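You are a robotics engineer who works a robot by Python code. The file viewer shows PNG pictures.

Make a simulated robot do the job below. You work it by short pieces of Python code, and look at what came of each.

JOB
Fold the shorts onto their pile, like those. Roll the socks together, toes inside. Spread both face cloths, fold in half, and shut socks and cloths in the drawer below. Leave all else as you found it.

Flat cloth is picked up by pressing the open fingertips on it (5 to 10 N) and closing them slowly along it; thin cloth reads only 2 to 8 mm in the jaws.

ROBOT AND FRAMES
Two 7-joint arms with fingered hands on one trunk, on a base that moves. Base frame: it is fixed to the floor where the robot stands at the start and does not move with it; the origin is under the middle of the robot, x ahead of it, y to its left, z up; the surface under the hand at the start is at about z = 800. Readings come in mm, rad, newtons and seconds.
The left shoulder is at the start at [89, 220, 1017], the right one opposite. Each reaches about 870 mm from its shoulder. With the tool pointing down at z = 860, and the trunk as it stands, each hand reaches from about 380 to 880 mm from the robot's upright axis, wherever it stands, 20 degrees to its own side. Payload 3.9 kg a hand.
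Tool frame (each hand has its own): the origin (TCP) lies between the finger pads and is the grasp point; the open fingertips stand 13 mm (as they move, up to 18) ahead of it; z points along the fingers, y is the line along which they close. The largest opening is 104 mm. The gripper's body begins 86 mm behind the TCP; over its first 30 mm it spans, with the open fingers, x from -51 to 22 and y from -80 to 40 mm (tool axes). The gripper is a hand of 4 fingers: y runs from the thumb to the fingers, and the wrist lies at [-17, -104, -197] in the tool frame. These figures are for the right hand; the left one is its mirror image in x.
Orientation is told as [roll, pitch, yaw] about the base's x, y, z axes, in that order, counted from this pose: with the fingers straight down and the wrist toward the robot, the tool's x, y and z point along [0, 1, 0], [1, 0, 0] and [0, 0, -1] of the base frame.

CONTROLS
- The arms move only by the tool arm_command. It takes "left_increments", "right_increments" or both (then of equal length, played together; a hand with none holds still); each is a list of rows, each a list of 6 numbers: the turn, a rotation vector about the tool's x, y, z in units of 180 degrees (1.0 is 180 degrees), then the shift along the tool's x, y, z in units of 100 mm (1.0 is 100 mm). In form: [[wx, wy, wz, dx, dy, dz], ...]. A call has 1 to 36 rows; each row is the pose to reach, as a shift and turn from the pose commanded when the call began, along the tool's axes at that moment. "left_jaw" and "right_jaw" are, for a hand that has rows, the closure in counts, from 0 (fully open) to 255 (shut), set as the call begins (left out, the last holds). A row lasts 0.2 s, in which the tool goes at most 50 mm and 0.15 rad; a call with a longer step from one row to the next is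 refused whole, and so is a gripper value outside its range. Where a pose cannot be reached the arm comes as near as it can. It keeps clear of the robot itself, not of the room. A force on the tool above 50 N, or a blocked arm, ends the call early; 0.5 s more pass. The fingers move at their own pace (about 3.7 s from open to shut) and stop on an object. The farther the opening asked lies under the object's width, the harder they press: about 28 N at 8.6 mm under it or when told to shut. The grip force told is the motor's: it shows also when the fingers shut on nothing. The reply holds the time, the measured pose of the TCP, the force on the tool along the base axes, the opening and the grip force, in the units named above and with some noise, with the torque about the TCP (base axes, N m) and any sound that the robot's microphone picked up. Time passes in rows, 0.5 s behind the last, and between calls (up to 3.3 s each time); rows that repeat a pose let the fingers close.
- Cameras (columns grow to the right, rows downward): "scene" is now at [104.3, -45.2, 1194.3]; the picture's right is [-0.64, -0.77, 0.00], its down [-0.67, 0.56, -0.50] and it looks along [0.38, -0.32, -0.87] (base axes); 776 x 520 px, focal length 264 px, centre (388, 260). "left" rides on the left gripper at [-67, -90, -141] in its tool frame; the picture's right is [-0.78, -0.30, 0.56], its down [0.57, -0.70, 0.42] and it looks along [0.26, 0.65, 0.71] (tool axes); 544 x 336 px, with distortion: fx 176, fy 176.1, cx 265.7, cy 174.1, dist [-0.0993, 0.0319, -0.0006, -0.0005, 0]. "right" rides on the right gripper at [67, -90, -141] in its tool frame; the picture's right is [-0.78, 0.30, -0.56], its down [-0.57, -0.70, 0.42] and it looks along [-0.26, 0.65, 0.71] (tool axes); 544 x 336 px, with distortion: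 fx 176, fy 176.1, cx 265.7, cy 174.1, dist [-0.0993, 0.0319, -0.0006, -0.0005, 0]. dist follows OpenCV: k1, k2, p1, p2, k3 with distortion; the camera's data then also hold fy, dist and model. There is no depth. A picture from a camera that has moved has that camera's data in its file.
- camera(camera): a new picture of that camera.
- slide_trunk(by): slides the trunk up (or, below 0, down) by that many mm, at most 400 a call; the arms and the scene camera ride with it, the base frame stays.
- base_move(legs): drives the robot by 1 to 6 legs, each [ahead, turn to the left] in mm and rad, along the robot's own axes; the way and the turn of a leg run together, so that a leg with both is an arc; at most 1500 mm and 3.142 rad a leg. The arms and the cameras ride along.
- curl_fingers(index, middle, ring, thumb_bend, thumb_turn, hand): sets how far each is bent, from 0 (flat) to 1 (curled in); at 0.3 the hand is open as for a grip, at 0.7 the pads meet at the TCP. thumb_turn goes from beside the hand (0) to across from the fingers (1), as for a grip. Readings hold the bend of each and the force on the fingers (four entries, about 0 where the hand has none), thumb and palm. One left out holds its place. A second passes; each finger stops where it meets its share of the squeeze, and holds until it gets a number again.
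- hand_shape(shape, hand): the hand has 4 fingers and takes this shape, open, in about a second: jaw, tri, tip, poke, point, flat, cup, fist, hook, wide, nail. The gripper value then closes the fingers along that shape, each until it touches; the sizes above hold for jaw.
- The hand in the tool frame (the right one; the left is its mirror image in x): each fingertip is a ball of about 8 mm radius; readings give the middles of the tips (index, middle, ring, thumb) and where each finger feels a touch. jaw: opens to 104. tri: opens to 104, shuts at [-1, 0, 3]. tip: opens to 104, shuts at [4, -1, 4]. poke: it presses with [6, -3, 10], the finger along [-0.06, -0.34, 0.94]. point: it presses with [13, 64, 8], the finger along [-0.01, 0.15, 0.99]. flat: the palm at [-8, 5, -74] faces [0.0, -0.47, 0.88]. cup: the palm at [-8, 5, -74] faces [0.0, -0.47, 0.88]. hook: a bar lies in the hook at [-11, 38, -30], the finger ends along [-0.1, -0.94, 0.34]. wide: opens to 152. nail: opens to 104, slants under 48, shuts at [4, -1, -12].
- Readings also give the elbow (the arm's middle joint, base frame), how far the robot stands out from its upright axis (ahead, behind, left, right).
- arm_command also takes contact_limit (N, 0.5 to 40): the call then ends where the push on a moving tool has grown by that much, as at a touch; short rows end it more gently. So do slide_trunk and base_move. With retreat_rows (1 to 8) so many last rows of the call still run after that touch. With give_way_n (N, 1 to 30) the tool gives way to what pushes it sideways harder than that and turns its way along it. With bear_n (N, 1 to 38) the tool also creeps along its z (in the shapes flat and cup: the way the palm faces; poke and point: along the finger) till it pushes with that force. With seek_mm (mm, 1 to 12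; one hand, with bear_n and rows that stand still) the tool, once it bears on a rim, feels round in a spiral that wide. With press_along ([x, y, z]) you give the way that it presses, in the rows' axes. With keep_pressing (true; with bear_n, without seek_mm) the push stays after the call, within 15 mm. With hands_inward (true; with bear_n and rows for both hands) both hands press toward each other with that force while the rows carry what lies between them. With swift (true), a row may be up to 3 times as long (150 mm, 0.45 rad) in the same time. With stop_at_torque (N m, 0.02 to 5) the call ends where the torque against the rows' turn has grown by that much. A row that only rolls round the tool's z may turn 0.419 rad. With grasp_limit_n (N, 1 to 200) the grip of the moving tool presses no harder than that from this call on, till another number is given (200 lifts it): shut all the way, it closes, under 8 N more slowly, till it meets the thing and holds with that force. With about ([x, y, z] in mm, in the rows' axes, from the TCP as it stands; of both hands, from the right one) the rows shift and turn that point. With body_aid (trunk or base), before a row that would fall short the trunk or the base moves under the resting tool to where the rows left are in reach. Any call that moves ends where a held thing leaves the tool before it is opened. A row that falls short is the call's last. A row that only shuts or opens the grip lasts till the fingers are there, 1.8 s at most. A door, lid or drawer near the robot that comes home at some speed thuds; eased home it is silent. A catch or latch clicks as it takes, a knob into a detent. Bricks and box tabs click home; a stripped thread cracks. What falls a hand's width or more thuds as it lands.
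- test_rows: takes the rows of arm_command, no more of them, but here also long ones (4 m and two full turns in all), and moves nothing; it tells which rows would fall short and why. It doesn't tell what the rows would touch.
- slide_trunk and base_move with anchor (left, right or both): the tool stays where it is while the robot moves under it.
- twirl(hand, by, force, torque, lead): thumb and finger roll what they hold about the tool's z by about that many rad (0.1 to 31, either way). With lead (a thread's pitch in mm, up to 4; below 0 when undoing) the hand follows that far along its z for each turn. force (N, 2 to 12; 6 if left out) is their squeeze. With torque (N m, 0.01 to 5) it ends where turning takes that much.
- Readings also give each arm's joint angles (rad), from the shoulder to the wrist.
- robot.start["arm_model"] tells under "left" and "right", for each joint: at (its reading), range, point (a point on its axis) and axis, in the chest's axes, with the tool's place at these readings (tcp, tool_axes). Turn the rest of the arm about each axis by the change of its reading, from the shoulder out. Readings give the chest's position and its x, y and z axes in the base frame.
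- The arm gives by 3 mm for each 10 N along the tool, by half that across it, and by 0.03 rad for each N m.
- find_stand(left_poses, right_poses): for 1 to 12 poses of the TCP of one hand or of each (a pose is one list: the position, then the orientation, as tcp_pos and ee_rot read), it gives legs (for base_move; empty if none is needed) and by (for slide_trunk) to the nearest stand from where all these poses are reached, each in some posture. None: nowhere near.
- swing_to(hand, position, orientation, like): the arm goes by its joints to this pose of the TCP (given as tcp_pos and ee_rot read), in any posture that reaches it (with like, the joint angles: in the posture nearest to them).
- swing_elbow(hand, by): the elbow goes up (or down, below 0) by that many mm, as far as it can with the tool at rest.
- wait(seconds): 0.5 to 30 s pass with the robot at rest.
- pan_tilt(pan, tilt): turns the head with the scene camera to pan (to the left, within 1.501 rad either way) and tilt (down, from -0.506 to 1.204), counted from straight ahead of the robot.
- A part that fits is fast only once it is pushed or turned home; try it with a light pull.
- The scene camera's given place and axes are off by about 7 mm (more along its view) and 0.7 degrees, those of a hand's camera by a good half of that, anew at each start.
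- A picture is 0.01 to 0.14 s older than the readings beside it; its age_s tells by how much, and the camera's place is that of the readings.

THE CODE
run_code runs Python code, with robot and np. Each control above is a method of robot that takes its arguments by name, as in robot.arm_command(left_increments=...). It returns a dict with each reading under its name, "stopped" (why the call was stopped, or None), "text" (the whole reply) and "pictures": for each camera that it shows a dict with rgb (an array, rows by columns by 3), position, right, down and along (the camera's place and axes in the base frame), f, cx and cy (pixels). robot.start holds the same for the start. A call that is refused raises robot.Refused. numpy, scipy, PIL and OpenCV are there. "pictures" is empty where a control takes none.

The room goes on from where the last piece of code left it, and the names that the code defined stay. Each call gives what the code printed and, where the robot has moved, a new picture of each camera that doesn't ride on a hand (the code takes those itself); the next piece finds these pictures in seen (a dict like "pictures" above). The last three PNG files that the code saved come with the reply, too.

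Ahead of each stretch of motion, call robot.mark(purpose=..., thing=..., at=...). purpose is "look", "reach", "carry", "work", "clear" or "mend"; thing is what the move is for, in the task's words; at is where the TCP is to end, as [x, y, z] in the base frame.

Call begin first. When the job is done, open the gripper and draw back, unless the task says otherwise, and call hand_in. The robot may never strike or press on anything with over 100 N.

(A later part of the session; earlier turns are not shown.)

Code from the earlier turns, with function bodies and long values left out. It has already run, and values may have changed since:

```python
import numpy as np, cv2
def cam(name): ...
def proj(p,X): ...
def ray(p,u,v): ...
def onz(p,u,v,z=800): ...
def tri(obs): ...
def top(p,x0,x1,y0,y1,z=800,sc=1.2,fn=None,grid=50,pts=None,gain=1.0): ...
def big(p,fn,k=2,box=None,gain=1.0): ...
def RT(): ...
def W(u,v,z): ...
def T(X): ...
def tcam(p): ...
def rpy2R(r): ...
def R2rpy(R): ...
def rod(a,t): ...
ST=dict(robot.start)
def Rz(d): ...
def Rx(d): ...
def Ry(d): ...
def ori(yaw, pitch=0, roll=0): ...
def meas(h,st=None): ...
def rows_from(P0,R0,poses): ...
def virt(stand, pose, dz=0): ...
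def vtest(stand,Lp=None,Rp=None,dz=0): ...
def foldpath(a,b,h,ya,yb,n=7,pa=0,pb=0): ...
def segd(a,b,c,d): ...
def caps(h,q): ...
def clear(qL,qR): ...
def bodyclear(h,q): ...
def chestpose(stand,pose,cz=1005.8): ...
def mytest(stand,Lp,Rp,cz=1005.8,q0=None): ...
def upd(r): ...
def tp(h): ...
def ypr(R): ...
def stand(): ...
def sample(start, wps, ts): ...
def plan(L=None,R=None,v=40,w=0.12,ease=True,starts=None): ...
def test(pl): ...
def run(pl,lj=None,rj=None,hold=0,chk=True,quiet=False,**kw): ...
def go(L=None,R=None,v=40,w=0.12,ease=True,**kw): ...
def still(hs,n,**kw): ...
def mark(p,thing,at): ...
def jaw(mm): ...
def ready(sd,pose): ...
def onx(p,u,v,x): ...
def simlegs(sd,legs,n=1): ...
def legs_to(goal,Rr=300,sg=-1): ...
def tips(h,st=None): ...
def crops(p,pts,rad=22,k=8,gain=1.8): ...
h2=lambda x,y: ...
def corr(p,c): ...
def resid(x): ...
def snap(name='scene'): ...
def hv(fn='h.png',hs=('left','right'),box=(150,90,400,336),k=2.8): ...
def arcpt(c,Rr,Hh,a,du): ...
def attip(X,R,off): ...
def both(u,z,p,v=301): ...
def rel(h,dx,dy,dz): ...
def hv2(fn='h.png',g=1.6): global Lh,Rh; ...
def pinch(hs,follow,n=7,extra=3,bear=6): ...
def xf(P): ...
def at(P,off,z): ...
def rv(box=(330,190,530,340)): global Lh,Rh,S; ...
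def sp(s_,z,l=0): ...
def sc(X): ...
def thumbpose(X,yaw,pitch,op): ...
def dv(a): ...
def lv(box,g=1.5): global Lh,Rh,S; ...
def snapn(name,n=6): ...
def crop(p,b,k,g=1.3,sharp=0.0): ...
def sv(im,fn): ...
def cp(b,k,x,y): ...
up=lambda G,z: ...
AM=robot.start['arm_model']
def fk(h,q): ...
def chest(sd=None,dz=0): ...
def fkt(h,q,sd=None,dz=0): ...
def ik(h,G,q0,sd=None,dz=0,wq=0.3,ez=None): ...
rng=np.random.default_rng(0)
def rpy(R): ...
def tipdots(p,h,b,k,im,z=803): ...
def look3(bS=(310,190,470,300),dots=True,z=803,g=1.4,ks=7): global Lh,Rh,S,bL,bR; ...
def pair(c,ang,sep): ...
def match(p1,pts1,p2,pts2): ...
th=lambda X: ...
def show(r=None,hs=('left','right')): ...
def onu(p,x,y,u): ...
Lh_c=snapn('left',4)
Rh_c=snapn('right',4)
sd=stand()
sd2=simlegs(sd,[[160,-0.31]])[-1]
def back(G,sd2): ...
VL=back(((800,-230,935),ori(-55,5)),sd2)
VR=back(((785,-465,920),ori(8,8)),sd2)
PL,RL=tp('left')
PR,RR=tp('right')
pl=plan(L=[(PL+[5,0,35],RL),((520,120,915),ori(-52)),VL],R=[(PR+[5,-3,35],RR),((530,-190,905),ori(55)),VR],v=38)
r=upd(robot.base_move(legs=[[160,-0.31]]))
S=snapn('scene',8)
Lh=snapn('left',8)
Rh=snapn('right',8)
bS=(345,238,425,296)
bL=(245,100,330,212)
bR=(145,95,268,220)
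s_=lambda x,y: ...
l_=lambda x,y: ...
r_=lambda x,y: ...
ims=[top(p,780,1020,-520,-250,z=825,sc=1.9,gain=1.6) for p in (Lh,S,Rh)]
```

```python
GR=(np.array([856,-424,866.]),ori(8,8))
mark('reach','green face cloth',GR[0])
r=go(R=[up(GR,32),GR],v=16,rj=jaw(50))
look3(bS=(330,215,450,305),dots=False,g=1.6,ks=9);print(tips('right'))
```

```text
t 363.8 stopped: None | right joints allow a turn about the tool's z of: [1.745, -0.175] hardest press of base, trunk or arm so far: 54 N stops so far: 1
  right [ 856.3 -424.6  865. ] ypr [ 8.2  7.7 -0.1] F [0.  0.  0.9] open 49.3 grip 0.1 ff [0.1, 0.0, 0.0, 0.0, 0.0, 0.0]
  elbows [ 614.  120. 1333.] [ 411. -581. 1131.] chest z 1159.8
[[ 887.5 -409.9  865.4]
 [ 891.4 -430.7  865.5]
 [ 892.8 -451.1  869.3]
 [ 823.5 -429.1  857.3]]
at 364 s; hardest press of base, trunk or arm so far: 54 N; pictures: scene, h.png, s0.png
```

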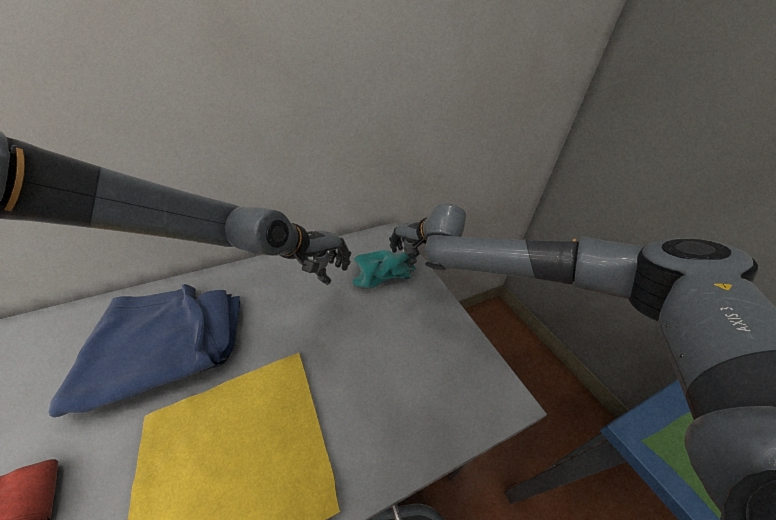

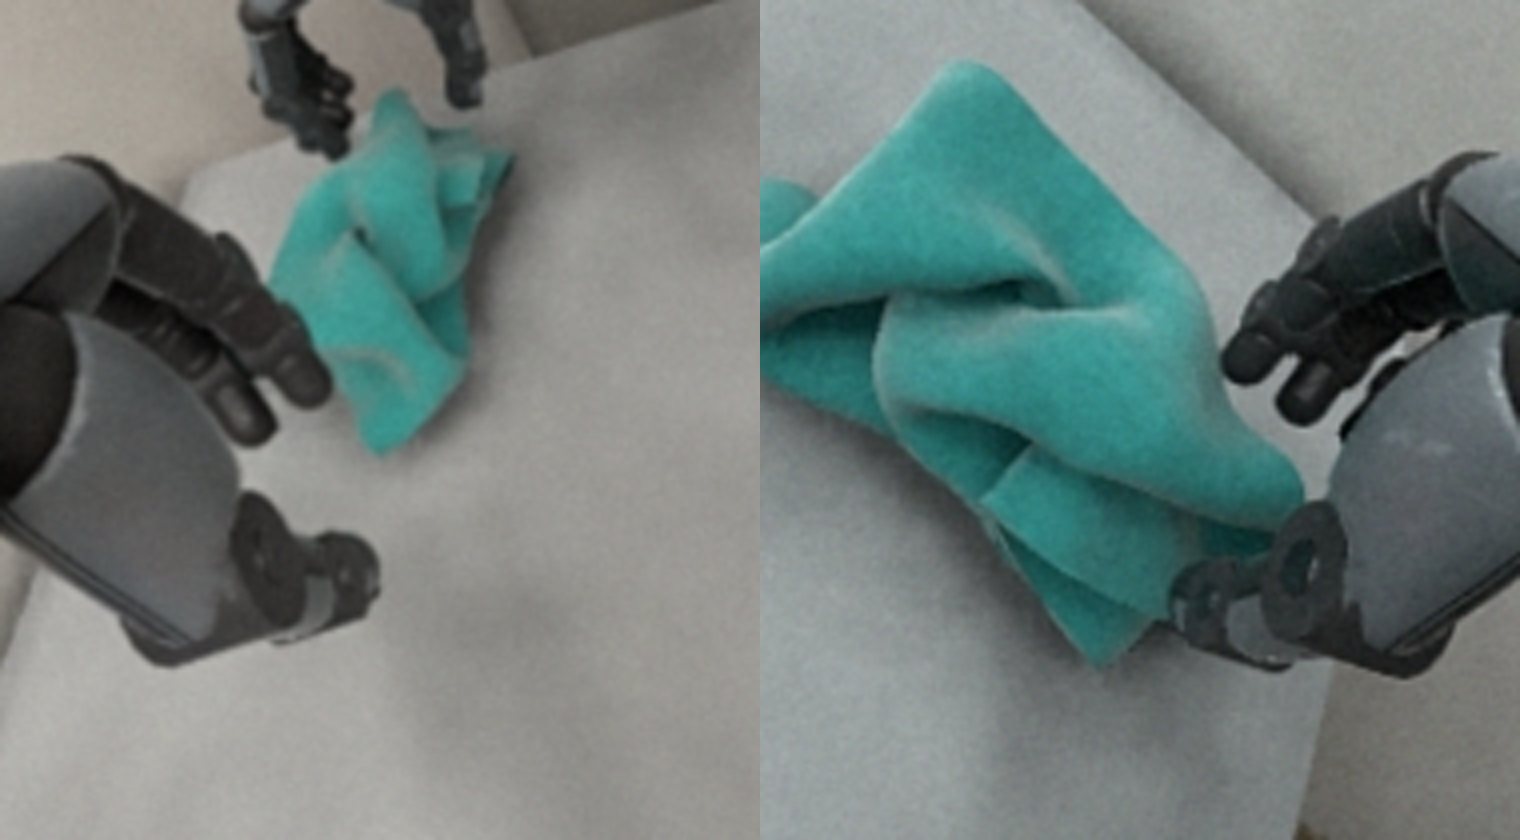

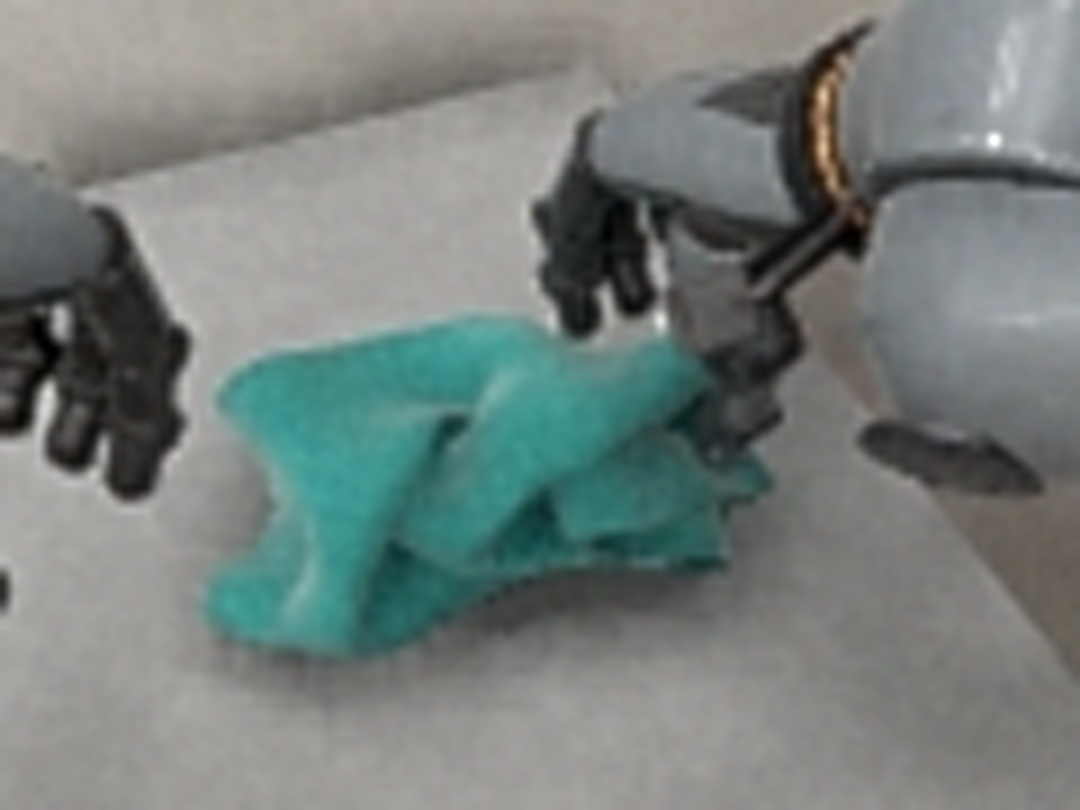

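```python
P,R=tp('right')
r=go(R=[(P+[-2,-2,-4],R)]*1,v=0.6,ease=False,rj=255,hold=2)
mark('work','spread the green face cloth',(770,-370,1200))
pl=plan(L=[((770,-195,945),ori(-55,5)),((740,-165,960),ori(-55,5)),((725,-150,965),ori(-55,5))],R=[((850,-418,930),ori(8,8)),((805,-385,1090),ori(8,8)),((770,-370,1200),ori(8,8))],v=35)
print(test(pl)[:300])
r=run(pl,hold=2)
```

```text
t 368.2 stopped: None | right joints allow a turn about the tool's z of: [1.745, -0.175] hardest press of base, trunk or arm so far: 54 N stops so far: 1
  right [ 854.2 -426.5  862.3] ypr [8.2 7.7 0. ] F [ 0.3 -0.2  0.7] open 0.0 grip 28.5 ff [0.0, 0.0, 0.0, 0.1, 0.2, 0.1]
  elbows [ 615.  119. 1333.] [ 409. -581. 1131.] chest z 1160.7
every row is in reach
t 374.1 stopped: None | left joints allow a turn about the tool's z of: [6.283, 0.0] right joints allow a turn about the tool's z of: [2.443, -1.92] hardest press of base, trunk or arm so far: 54 N stops so far: 1
  left [ 732.4 -155.8  963.8] ypr [-56.9   5.5  -2. ] F [-1.1  2.  -1.8] open 35.7 grip 0.0 ff [0.1, 0.0, 0.0, 0.0, 0.1, 0.1]
  right [ 769.6 -370.3 1198.2] ypr [ 8.   8.3 -0.2] F [-0.7  0.3  0. ] open 0.0 grip 27.5 ff [0.0, 0.0, 0.1, 0.2, 0.0, 0.0]
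  elbows [ 545.  229. 1309.] [ 352. -581. 1277.] chest z 1119.3
at 374 s; hardest press of base, trunk or arm so far: 54 N; pictures: scene
```

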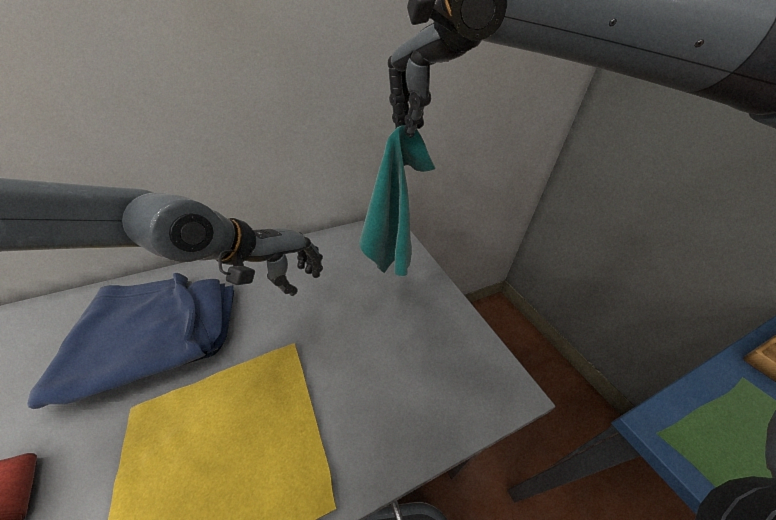

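```python
S=snapn('scene',4);Lh=snapn('left',4);Rh=snapn('right',4)
bS=(300,110,480,350)
sv(crop(S,bS,4.5,2.0,0.6),'s0.png');sv(np.hstack([crop(Lh,(150,0,480,336),2.5,1.6),crop(Rh,(100,0,400,336),2.5,1.8)]),'h.png')
```

```text
at 381 s; hardest press of base, trunk or arm so far: 54 N; pictures: s0.png, h.png
```

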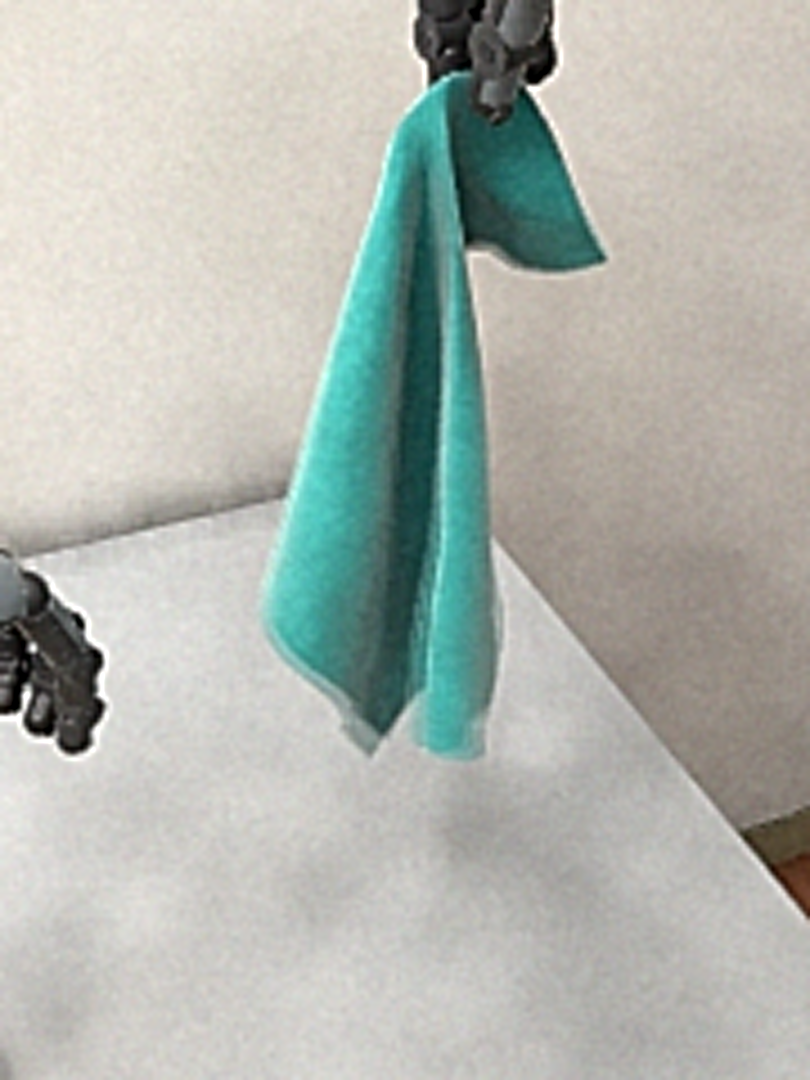

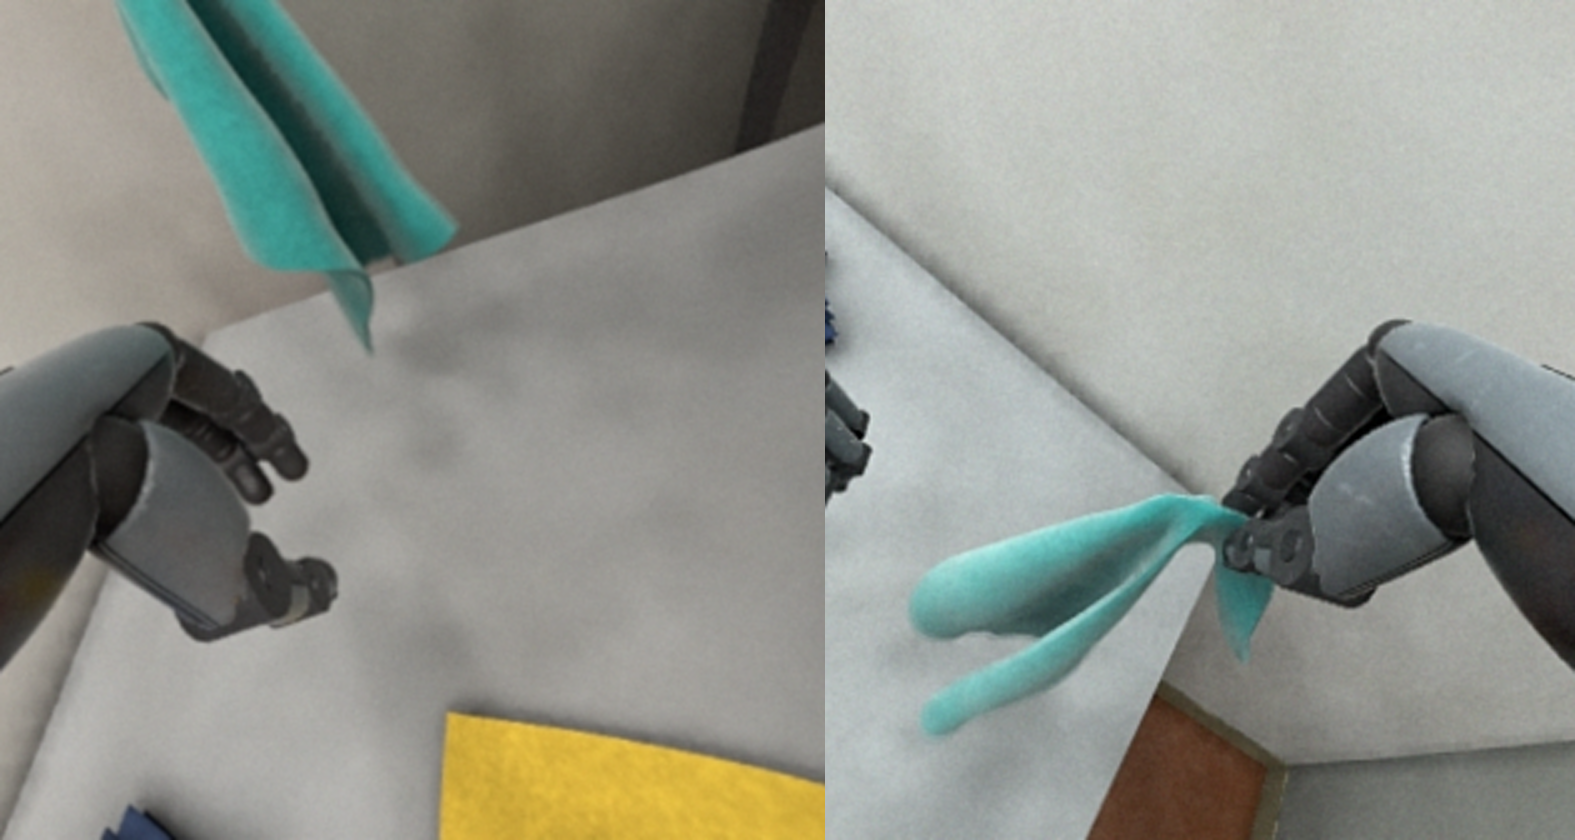

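```python
mark('work','spread the green face cloth',(770,-370,1290))
r=upd(robot.slide_trunk(by=95));show(r);print(ST['left_joint angles'],ST['right_joint angles'])
```

```text
t 383.2 stopped: None | hardest press of base, trunk or arm so far: 54 N stops so far: 1
  left [ 731.3 -155.8 1058.2] ypr [-56.9   5.4  -1.9] F [-0.6 -0.1  0. ] open 35.7 grip 0.1 ff [0.1, 0.1, 0.0, 0.1, 0.0, 0.1]
  right [ 769.7 -370.7 1292.8] ypr [ 7.9  8.3 -0.1] F [ 0.  -0.1  0.1] open 0.0 grip 28.2 ff [0.1, 0.0, 0.0, 0.1, 0.0, 0.0]
  elbows [ 544.  229. 1405.] [ 352. -581. 1371.] chest z 1213.8
[2.358, 1.395, -2.525, 2.077, -1.004, 0.283, 3.032] [1.902, 1.257, -1.306, 1.888, 1.604, -1.117, 0.721]
at 384 s; hardest press of base, trunk or arm so far: 54 N; pictures: scene
```

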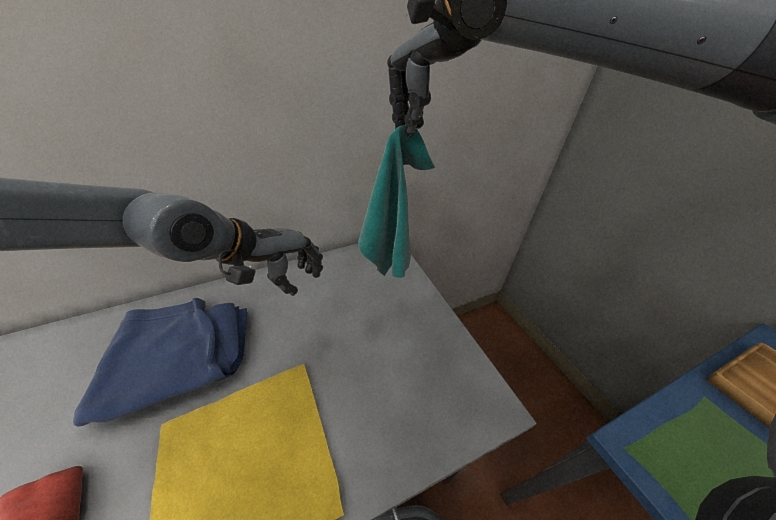

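```python
S=snapn('scene',4);Lh=snapn('left',4);Rh=snapn('right',4)
bS=(340,180,440,300);bL=(200,20,360,170);bR=(120,185,280,310)
sv(crop(S,bS,8,2.2,0.6),'s0.png');sv(crop(Lh,bL,6,1.7,0.6),'l.png');sv(crop(Rh,bR,6,1.7,0.6),'r.png')
```

```text
at 384 s; hardest press of base, trunk or arm so far: 54 N; pictures: s0.png, l.png, r.png
```

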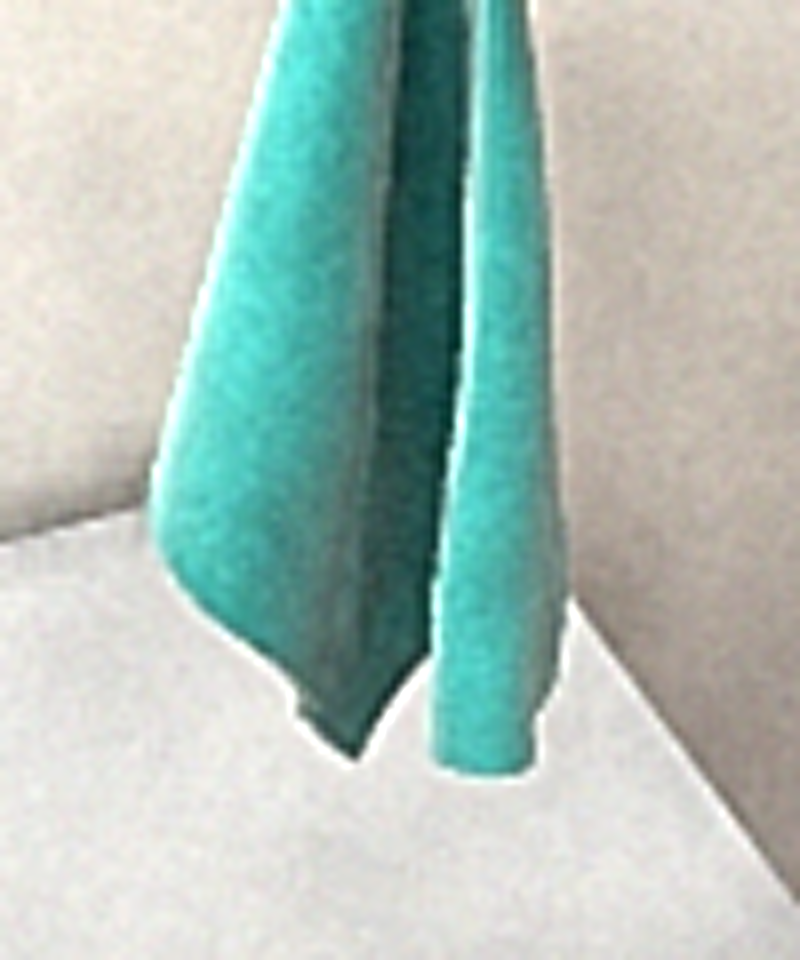

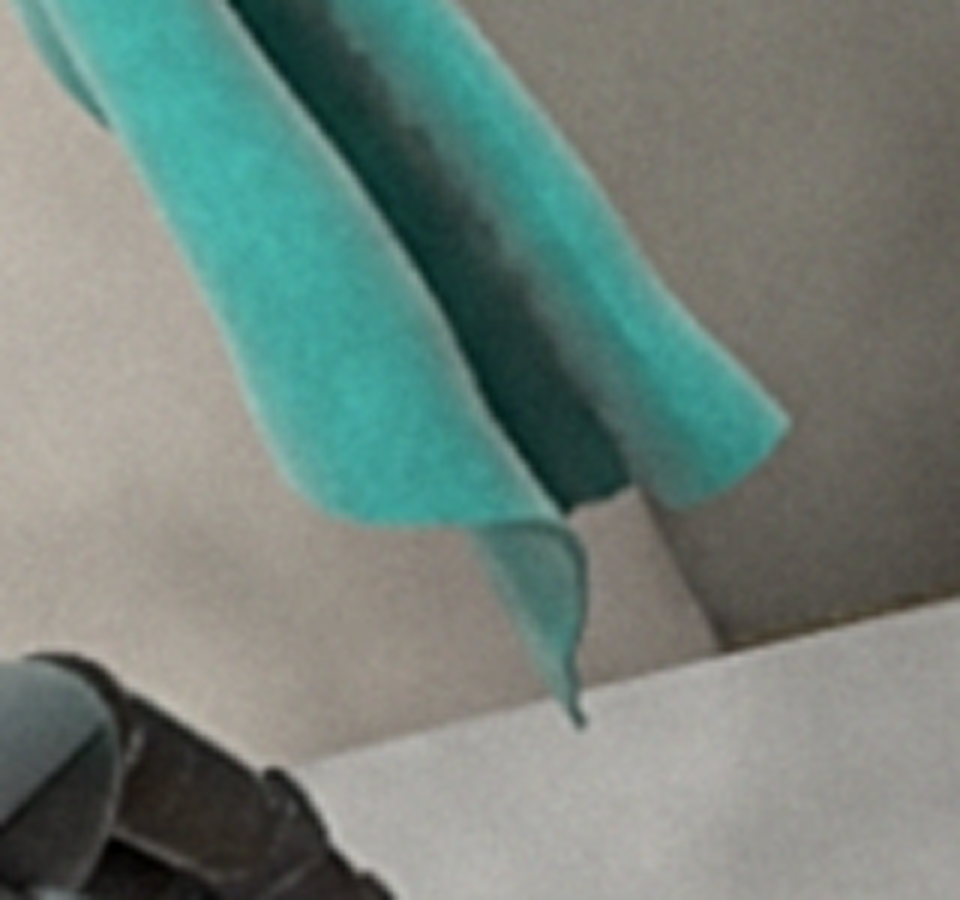

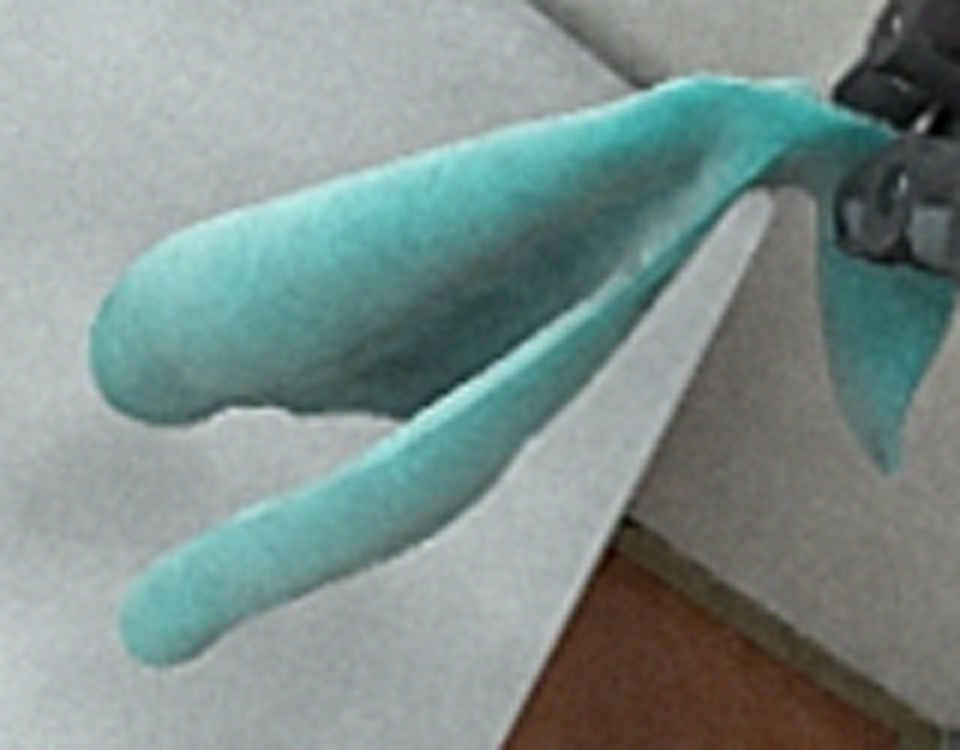

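```python
s_=lambda x,y:(S,*cp(bS,8,x,y));l_=lambda x,y:(Lh,*cp(bL,6,x,y));r_=lambda x,y:(Rh,*cp(bR,6,x,y))
D_=tri([s_(356,762),l_(582,728)]);print('tip',D_,proj(Rh,D_[0]),(np.array(proj(Rh,D_[0]))-bR[:2])*6)
print('edge1',match(s_,[(325,738),(298,705),(265,665),(200,612),(165,565)],l_,[(582,728),(572,680),(584,590),(560,530),(520,522),(400,525),(320,505),(280,470)]))
print('edge2',match(s_,[(372,728),(395,690),(425,655)],l_,[(582,728),(540,660),(470,530)]))
print('F',tri([s_(485,778),l_(785,435),r_(140,645)]))
print(S['position'],Lh['position'])
```

```text
tip (array([ 774.9, -336.7,  959. ]), [0.2797745198850596, 0.2797745198850982]) [169.3 254.7] [295.8 418.3]
edge1 [[ 760.4 -321.1  988.5    0.1]
 [ 735.9 -304.2 1030.     0.1]
 [ 721.5 -290.7 1062.     0. ]
 [ 724.9 -275.9 1082.4    0.1]
 [ 735.1 -271.1 1090.6    0.1]]
edge2 [[ 778.9 -343.8  966.8    0. ]
 [ 784.6 -353.9  974.     0. ]
 [ 791.9 -367.2  977.6    0.1]]
F (array([ 685.1, -336.9, 1038.1]), [1.8643880771713146, 2.783940448477073, 2.640017120806381])
[ 354.2 -164.7 1422.9] [ 625.  -105.1 1190.9]
at 384 s; hardest press of base, trunk or arm so far: 54 N; pictures: none, as the robot has not moved
```

```python
Rl=ori(33,0,-84);Gd=(np.array([777,-340,977.]),Rl)
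bk=lambda G,d:(G[0]-G[1][:,2]*d,G[1])
print(bk(Gd,70)[0],bk(Gd,150)[0])
pl=plan(L=[(bk(Gd,130)[0]+[0,0,15],ori(15,0,-65)),bk(Gd,60),Gd],v=30)
print(test(pl)[:400])
q0=np.array(ST['left_joint angles']);Gp=bk(Gd,130);sols=[]
rg=np.array(AM['left']['range'])
for i in range(50):
    q,e,pts,m=ik('left',Gp,rng.uniform(rg[:,0],rg[:,1]),wq=0.01)
    if e<0.5:
        q2,e2,pts2,m2=ik('left',Gd,q)
        pa=np.array([fkt('left',q0+(q-q0)*t)[0] for t in np.linspace(0,1,21)])
        sols.append((np.abs(q-q0).max(),q,pts[3],m,e2,m2,pa))
for s in sorted(sols,key=lambda s:s[0])[:26]: print(round(s[0],2),s[1].round(2).tolist(),s[2].round(),round(s[3],2),'G',round(s[4],1),round(s[5],2),'path',s[6].min(0).round(),s[6].max(0).round())
```

```text
[ 739.1 -281.6  984.3] [ 695.8 -214.9  992.7]
left hand would fall short: row 2, 3, 4, 5, 6, 7 (row 2: joint 3, 7 at its end (1 is at the shoulder); short by 4.0 mm and 0.052 rad; another posture of the arm reaches the last pose; with body_aid the robot looks for a place from which the rows are in reach)
1.67 [2.13, 0.02, -2.4, 2.11, -2.59, 1.7, 1.36] [ 559. -136. 1336.] 0.17 G 0.0 0.19 path [ 701. -232.  959.] [ 775.  -26. 1058.]
1.72 [2.1, 0.07, -2.38, 2.12, -2.64, 1.73, 1.31] [ 571. -124. 1334.] 0.19 G 0.0 0.22 path [ 701. -232.  958.] [ 776.  -24. 1058.]
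1.72 [2.35, -0.33, -2.48, 2.06, -2.33, 1.5, 1.64] [ 466. -197. 1327.] 0.07 G 0.0 0.01 path [ 700. -232.  967.] [ 766.  -51. 1058.]
1.97 [1.93, 0.32, -2.27, 2.18, -2.86, 1.82, 1.06] [ 622.  -60. 1316.] 0.0 G 0.0 0.02 path [ 703. -232.  952.] [ 779.  -18. 1058.]
1.97 [1.93, 0.32, -2.27, 2.18, -2.86, 1.82, 1.06] [ 622.  -60. 1316.] 0.0 G 0.0 0.02 path [ 703. -232.  952.] [ 779.  -18. 1058.]
1.97 [1.93, 0.32, -2.27, 2.18, -2.86, 1.82, 1.06] [ 622.  -60. 1316.] 0.0 G 0.0 0.02 path [ 703. -232.  952.] [ 779.  -18. 1058.]
2.37 [-0.01, 0.56, -0.92, 2.06, -1.14, -0.97, 3.0] [408. 201. 957.] 0.0 G 0.0 0.0 path [ 549. -373.  962.] [ 731. -155. 1058.]
2.37 [-0.01, 0.56, -0.92, 2.06, -1.14, -0.97, 3.0] [408. 201. 957.] 0.0 G 0.0 0.0 path [ 549. -373.  962.] [ 731. -155. 1058.]
2.37 [-0.01, 0.56, -0.92, 2.06, -1.14, -0.97, 3.0] [408. 201. 957.] 0.0 G 0.0 0.0 path [ 549. -373.  962.] [ 731. -155. 1058.]
2.37 [-0.01, 0.56, -0.92, 2.06, -1.14, -0.97, 3.0] [408. 201. 957.] 0.0 G 0.0 0.0 path [ 549. -373.  962.] [ 731. -155. 1058.]
2.56 [-0.21, 0.35, -0.76, 2.04, -1.25, -0.75, 2.87] [337. 166. 937.] 0.13 G 0.0 0.1 path [ 486. -398.  945.] [ 731. -155. 1062.]
2.61 [-0.25, 0.3, -0.73, 2.04, -1.27, -0.69, 2.84] [321. 156. 936.] 0.16 G 0.0 0.12 path [ 470. -404.  940.] [ 731. -155. 1070.]
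2.7 [-0.34, 0.17, -0.67, 2.03, -1.33, -0.56, 2.77] [285. 127. 935.] 0.23 G 0.0 0.17 path [ 431. -416.  931.] [ 731. -155. 1091.]
2.73 [-0.37, 0.12, -0.65, 2.03, -1.35, -0.52, 2.75] [273. 116. 936.] 0.25 G 0.0 0.18 path [ 418. -419.  928.] [ 731. -155. 1098.]
2.8 [-0.44, 0.02, -0.61, 2.02, -1.39, -0.42, 2.7] [250.  92. 941.] 0.3 G 0.0 0.2 path [ 389. -426.  920.] [ 731. -155. 1115.]
2.84 [-0.48, -0.05, -0.59, 2.02, -1.42, -0.36, 2.67] [236.  75. 946.] 0.33 G 0.0 0.17 path [ 370. -429.  915.] [ 731. -155. 1127.]
2.86 [-0.5, -0.08, -0.58, 2.02, -1.43, -0.33, 2.65] [231.  68. 949.] 0.32 G 0.0 0.15 path [ 362. -431.  913.] [ 731. -155. 1132.]
2.86 [-0.5, -0.08, -0.58, 2.01, -1.43, -0.33, 2.65] [230.  67. 949.] 0.32 G 0.0 0.15 path [ 361. -431.  912.] [ 731. -155. 1133.]
3.07 [-0.71, -0.4, -0.53, 2.0, -1.55, -0.03, 2.5] [187. -15. 991.] 0.0 G 0.0 0.0 path [ 275. -438.  889.] [ 731. -155. 1190.]
3.43 [0.13, 0.72, -0.82, 2.37, 2.39, 1.14, -0.4] [462. 225. 987.] 0.14 G 0.0 0.45 path [ 491. -323.  991.] [ 731. -155. 1168.]
3.49 [0.06, 0.66, -0.76, 2.37, 2.37, 1.07, -0.46] [439. 220. 975.] 0.14 G 0.0 0.48 path [ 485. -330.  991.] [ 731. -155. 1165.]
3.55 [-0.02, 0.6, -0.71, 2.37, 2.36, 1.0, -0.52] [415. 213. 964.] 0.14 G 0.0 0.5 path [ 478. -338.  991.] [ 731. -155. 1163.]
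3.58 [0.79, 0.93, -1.36, 2.36, 2.58, 1.54, 0.01] [ 598.  200. 1099.] 0.15 G 0.0 0.2 path [ 522. -292.  991.] [ 731. -155. 1192.]
3.66 [0.99, 0.93, -1.53, 2.35, 2.66, 1.63, 0.13] [ 625.  177. 1134.] 0.16 G 0.0 0.11 path [ 527. -292.  991.] [ 731. -155. 1198.]
3.7 [-0.17, 0.45, -0.61, 2.36, 2.35, 0.84, -0.67] [361. 191. 946.] 0.15 G 0.0 0.55 path [ 461. -357.  991.] [ 731. -155. 1160.]
3.87 [1.38, 0.81, -1.85, 2.31, 2.86, 1.77, 0.41] [ 658.  112. 1207.] 0.0 G 0.0 0.0 path [ 534. -302.  991.] [ 731. -155. 1204.]
at 384 s; hardest press of base, trunk or arm so far: 54 N; pictures: scene
```

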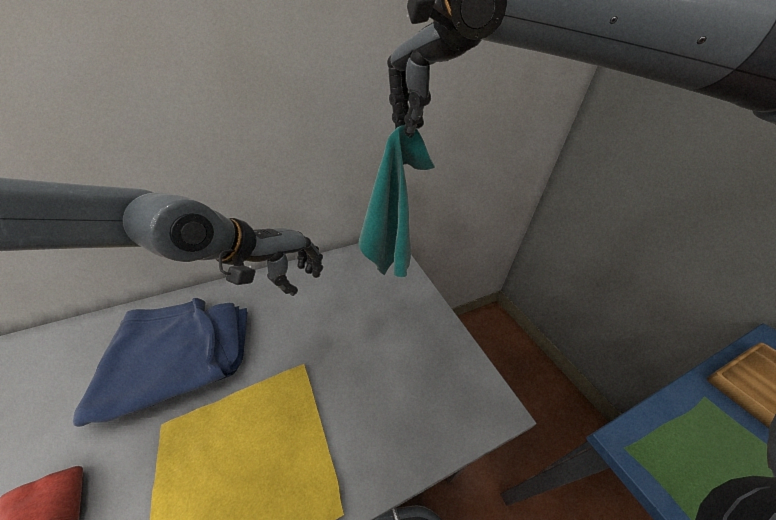

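```python
Gp=(bk(Gd,140)[0]+[0,0,12],ori(26,0,-76))
q,e,pts,m=ik('left',Gp,[0.4,0.85,-1.0,2.35,2.4,1.1,-0.3]);print(q.round(2),e,pts[3],m)
pa=[fkt('left',q0+(q-q0)*t) for t in np.linspace(0,1,11)]
for P,R,pts in pa: print(P.round(),pts[3].round(),pts[6].round())
mark('reach','corner of the green face cloth',Gd[0])
try:
    r=upd(robot.swing_to(hand='left',position=[float(x) for x in W(*Gp[0])],orientation=rpy(Gp[1]),like=[float(x) for x in q]));show(r);print(ST['left_joint angles'])
except robot.Refused as e: print('REF',e)
```

```text
[ 0.4  1.  -0.9  2.5  2.8  1.2 -0.4] 0.00032986297813902886 [ 532.4  254.2 1064. ] 0.04381596550457356
[ 731. -155. 1058.] [ 544.  229. 1404.] [ 703.  -72. 1203.]
[ 662. -191. 1045.] [ 569.  219. 1384.] [ 683. -104. 1188.]
[ 598. -226. 1055.] [ 590.  212. 1358.] [ 666. -130. 1177.]
[ 551. -256. 1086.] [ 608.  207. 1326.] [ 654. -149. 1167.]
[ 531. -280. 1128.] [ 620.  206. 1290.] [ 648. -161. 1155.]
[ 542. -296. 1170.] [ 625.  208. 1250.] [ 646. -166. 1139.]
[ 580. -302. 1194.] [ 622.  213. 1209.] [ 643. -165. 1118.]
[ 634. -296. 1190.] [ 612.  220. 1168.] [ 637. -159. 1092.]
[ 685. -279. 1151.] [ 593.  230. 1129.] [ 623. -148. 1064.]
[ 712. -253. 1084.] [ 566.  242. 1094.] [ 600. -134. 1040.]
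[ 701. -223. 1004.] [ 532.  254. 1064.] [ 570. -118. 1024.]
t 388.9 stopped: None | hardest press of base, trunk or arm so far: 54 N stops so far: 1
  left [ 701.1 -222.8 1003.2] ypr [ 26.1  -0.1 -76. ] F [-3.8 -0.3  0.5] open 35.7 grip 0.1 ff [0.0, 0.1, 0.0, 0.1, 0.0, 0.1]
  right [ 769.  -370.5 1293.8] ypr [ 8.   8.3 -0.1] F [0.  0.  0.1] open 0.0 grip 28.3 ff [0.0, 0.1, 0.0, 0.0, 0.1, 0.0]
  elbows [ 527.  255. 1060.] [ 352. -581. 1372.] chest z 1214.4
[0.372, 0.988, -0.871, 2.468, 2.751, 1.196, -0.394]
at 389 s; hardest press of base, trunk or arm so far: 54 N; pictures: scene
```

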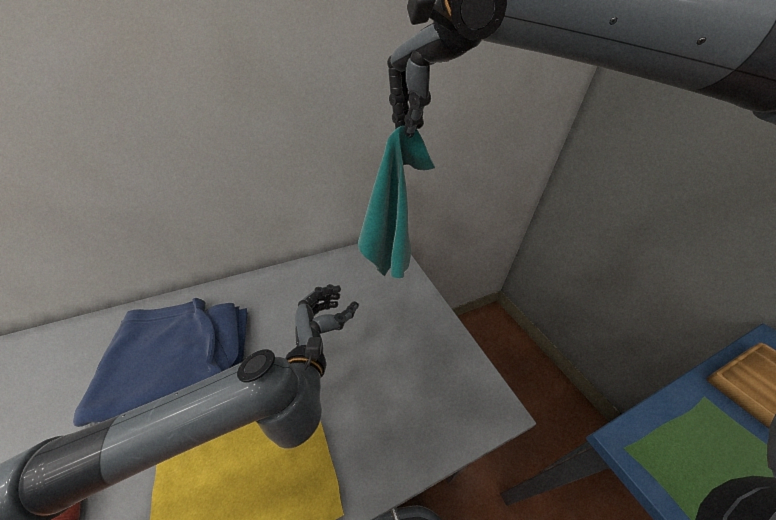

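```python
r=go(L=[bk(Gd,70),Gd],v=22,lj=jaw(40))
S=snap('scene');Lh=snap('left')
sv(crop(S,(320,200,440,320),7,2.0,0.6),'s0.png');sv(crop(Lh,(180,60,460,300),4,1.7,0.6),'l.png')
```

```text
t 391.9 stopped: None | left joints allow a turn about the tool's z of: [6.283, -0.698] hardest press of base, trunk or arm so far: 54 N stops so far: 1
  left [ 776.6 -340.7  978. ] ypr [ 32.9   0.1 -84. ] F [-3.7  0.1  0.6] open 39.7 grip 0.0 ff [0.1, 0.0, 0.0, 0.1, 0.1, 0.0]
  elbows [548. 117. 998.] [ 351. -580. 1372.] chest z 1214.3
at 393 s; hardest press of base, trunk or arm so far: 54 N; pictures: scene, s0.png, l.png
```

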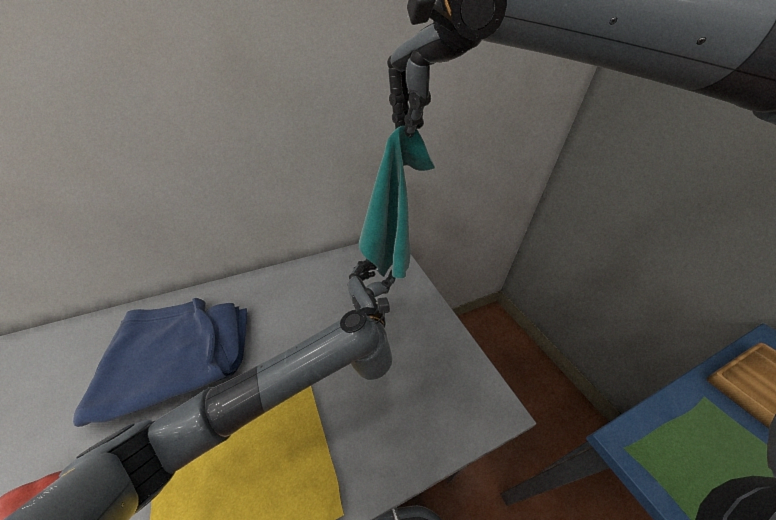

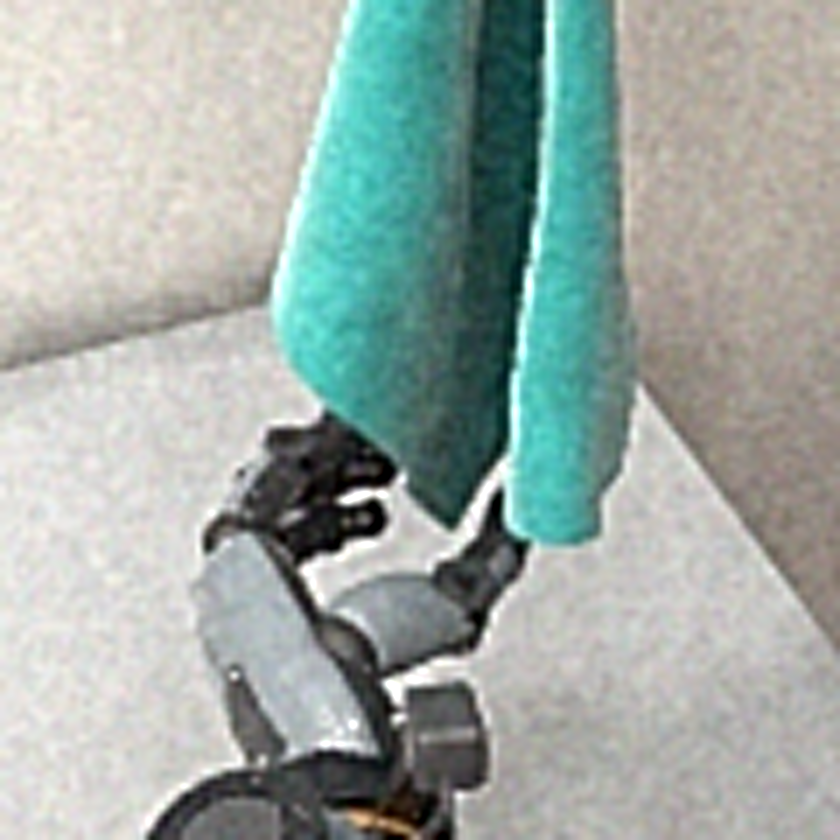

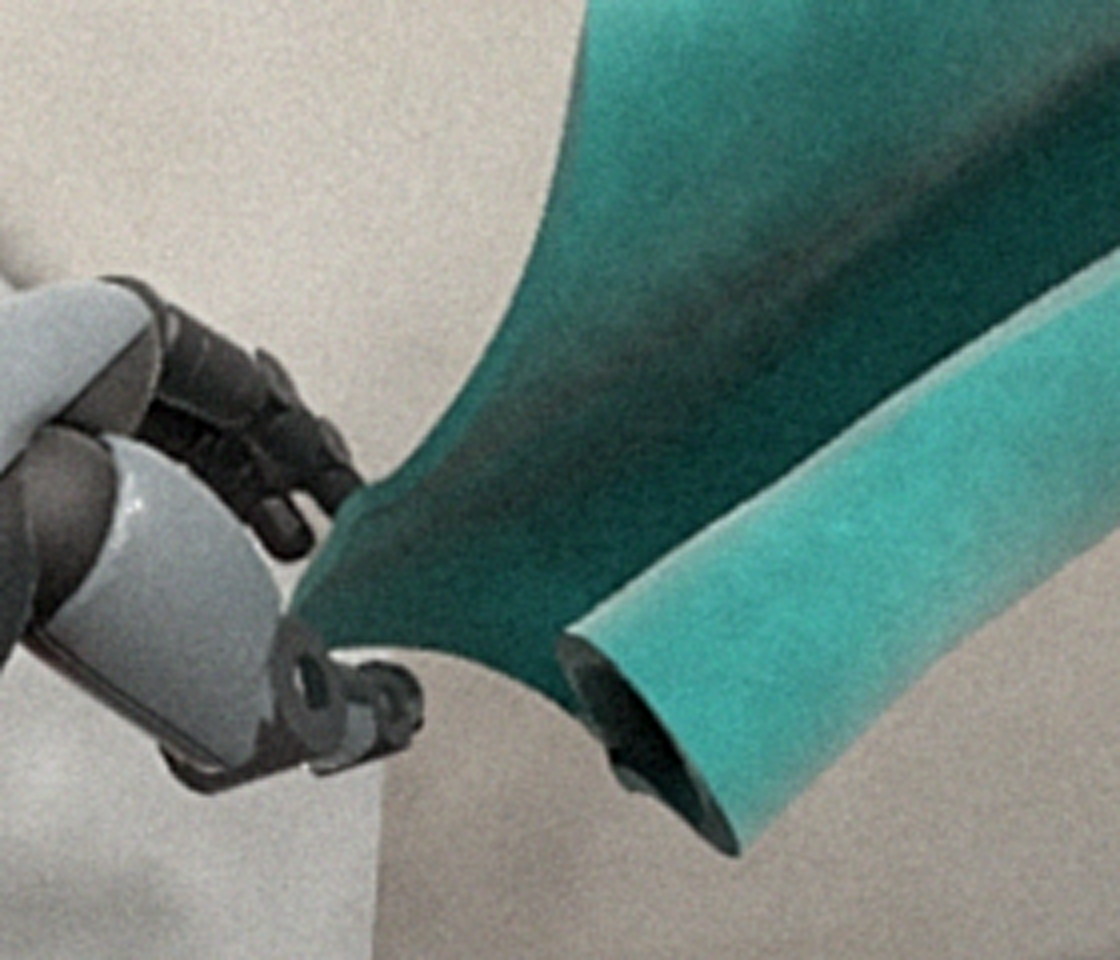

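```python
P,R=tp('left')
r=go(L=[(P+[0,0,2],R)],v=0.4,ease=False,lj=255,hold=3)
mark('work','spread the green face cloth',(745,-215,1290))
pl=plan(L=[((762,-270,1040),ori(22,0,-62)),((750,-215,1160),ori(10,0,-30)),((745,-215,1290),ori(0,0,-5))],
        R=[((768,-440,1265),ori(4,6,15)),((765,-470,1195),ori(-5,3,35)),((755,-385,1105),ori(-15,0,55))],v=30,w=0.12)
print([round(np.linalg.norm(a[0]-b[0])) for a,b in zip(pl['left'],pl['right'])])
pl2=plan(R=[((752,-395,1110),ori(-15,0,55)),((730,-440,1085),ori(-20,0,68))],v=14,starts={'right':pl['right'][-1]})
print(test({'right':pl['right']+pl2['right'],'left':pl['left']+[pl['left'][-1]]*len(pl2['right'])})[:300])
r=run(pl)
r=run({'right':[tp('right')]*2+pl2['right']},rj=jaw(45),hold=1)
```

```text
t 396.3 stopped: None | left joints allow a turn about the tool's z of: [6.283, -0.698] hardest press of base, trunk or arm so far: 54 N stops so far: 1
  left [ 777.  -340.3  979.7] ypr [ 32.9   0.1 -84. ] F [-3.6 -0.   0.6] open 0.0 grip 28.0 ff [0.0, 0.0, 0.0, 0.0, 0.0, 0.0]
  elbows [549. 118. 998.] [ 352. -581. 1372.] chest z 1214.3
[310, 301, 293, 286, 278, 271, 267, 264, 261, 256, 248, 240, 238, 244, 251]
left hand would fall short: row 3, 4, 5, 6, 7, 8, 9, 10, 11, 12, 13, 14, 15, 16, 17, 18, 19, 20, 21, 22 (row 3: joint 5 at its end (1 is at the shoulder); short by 3.0 mm and 0.017 rad; another posture of the arm reaches the last pose; with body_aid the robot looks for a place from which the rows ar
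Traceback (most recent call last):
  File "code141", line 9, in <module>
    r=run(pl)
  File "code8", line 60, in run
    if 'every row is in reach' not in t: raise RuntimeError(t)
                                         ^^^^^^^^^^^^^^^^^^^^^
RuntimeError: left hand would fall short: row 3, 4, 5, 6, 7, 8, 9, 10, 11, 12, 13, 14, 15 (row 3: joint 5 at its end (1 is at the shoulder); short by 3.0 mm and 0.017 rad; another posture of the arm reaches the last pose; with body_aid the robot looks for a place from which the rows are in reach)
at 396 s; hardest press of base, trunk or arm so far: 54 N; pictures: scene
```

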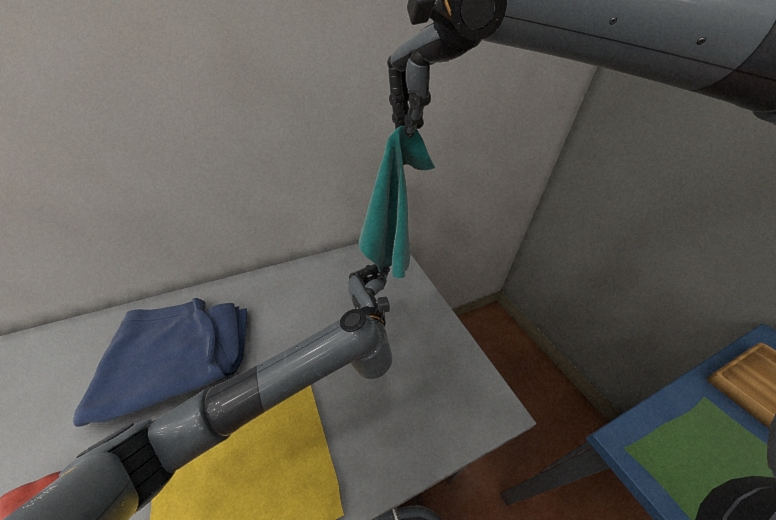

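```python
S=snap('scene');Lh=snap('left');Rh=snap('right')
bS=(200,90,440,370)
sv(crop(S,bS,4,2.0,0.6),'s0.png');sv(np.hstack([crop(Lh,(150,0,480,336),2.3,1.6),crop(Rh,(0,0,380,336),2.3,1.8)]),'h.png')
```

```text
at 396 s; hardest press of base, trunk or arm so far: 54 N; pictures: s0.png, h.png
```

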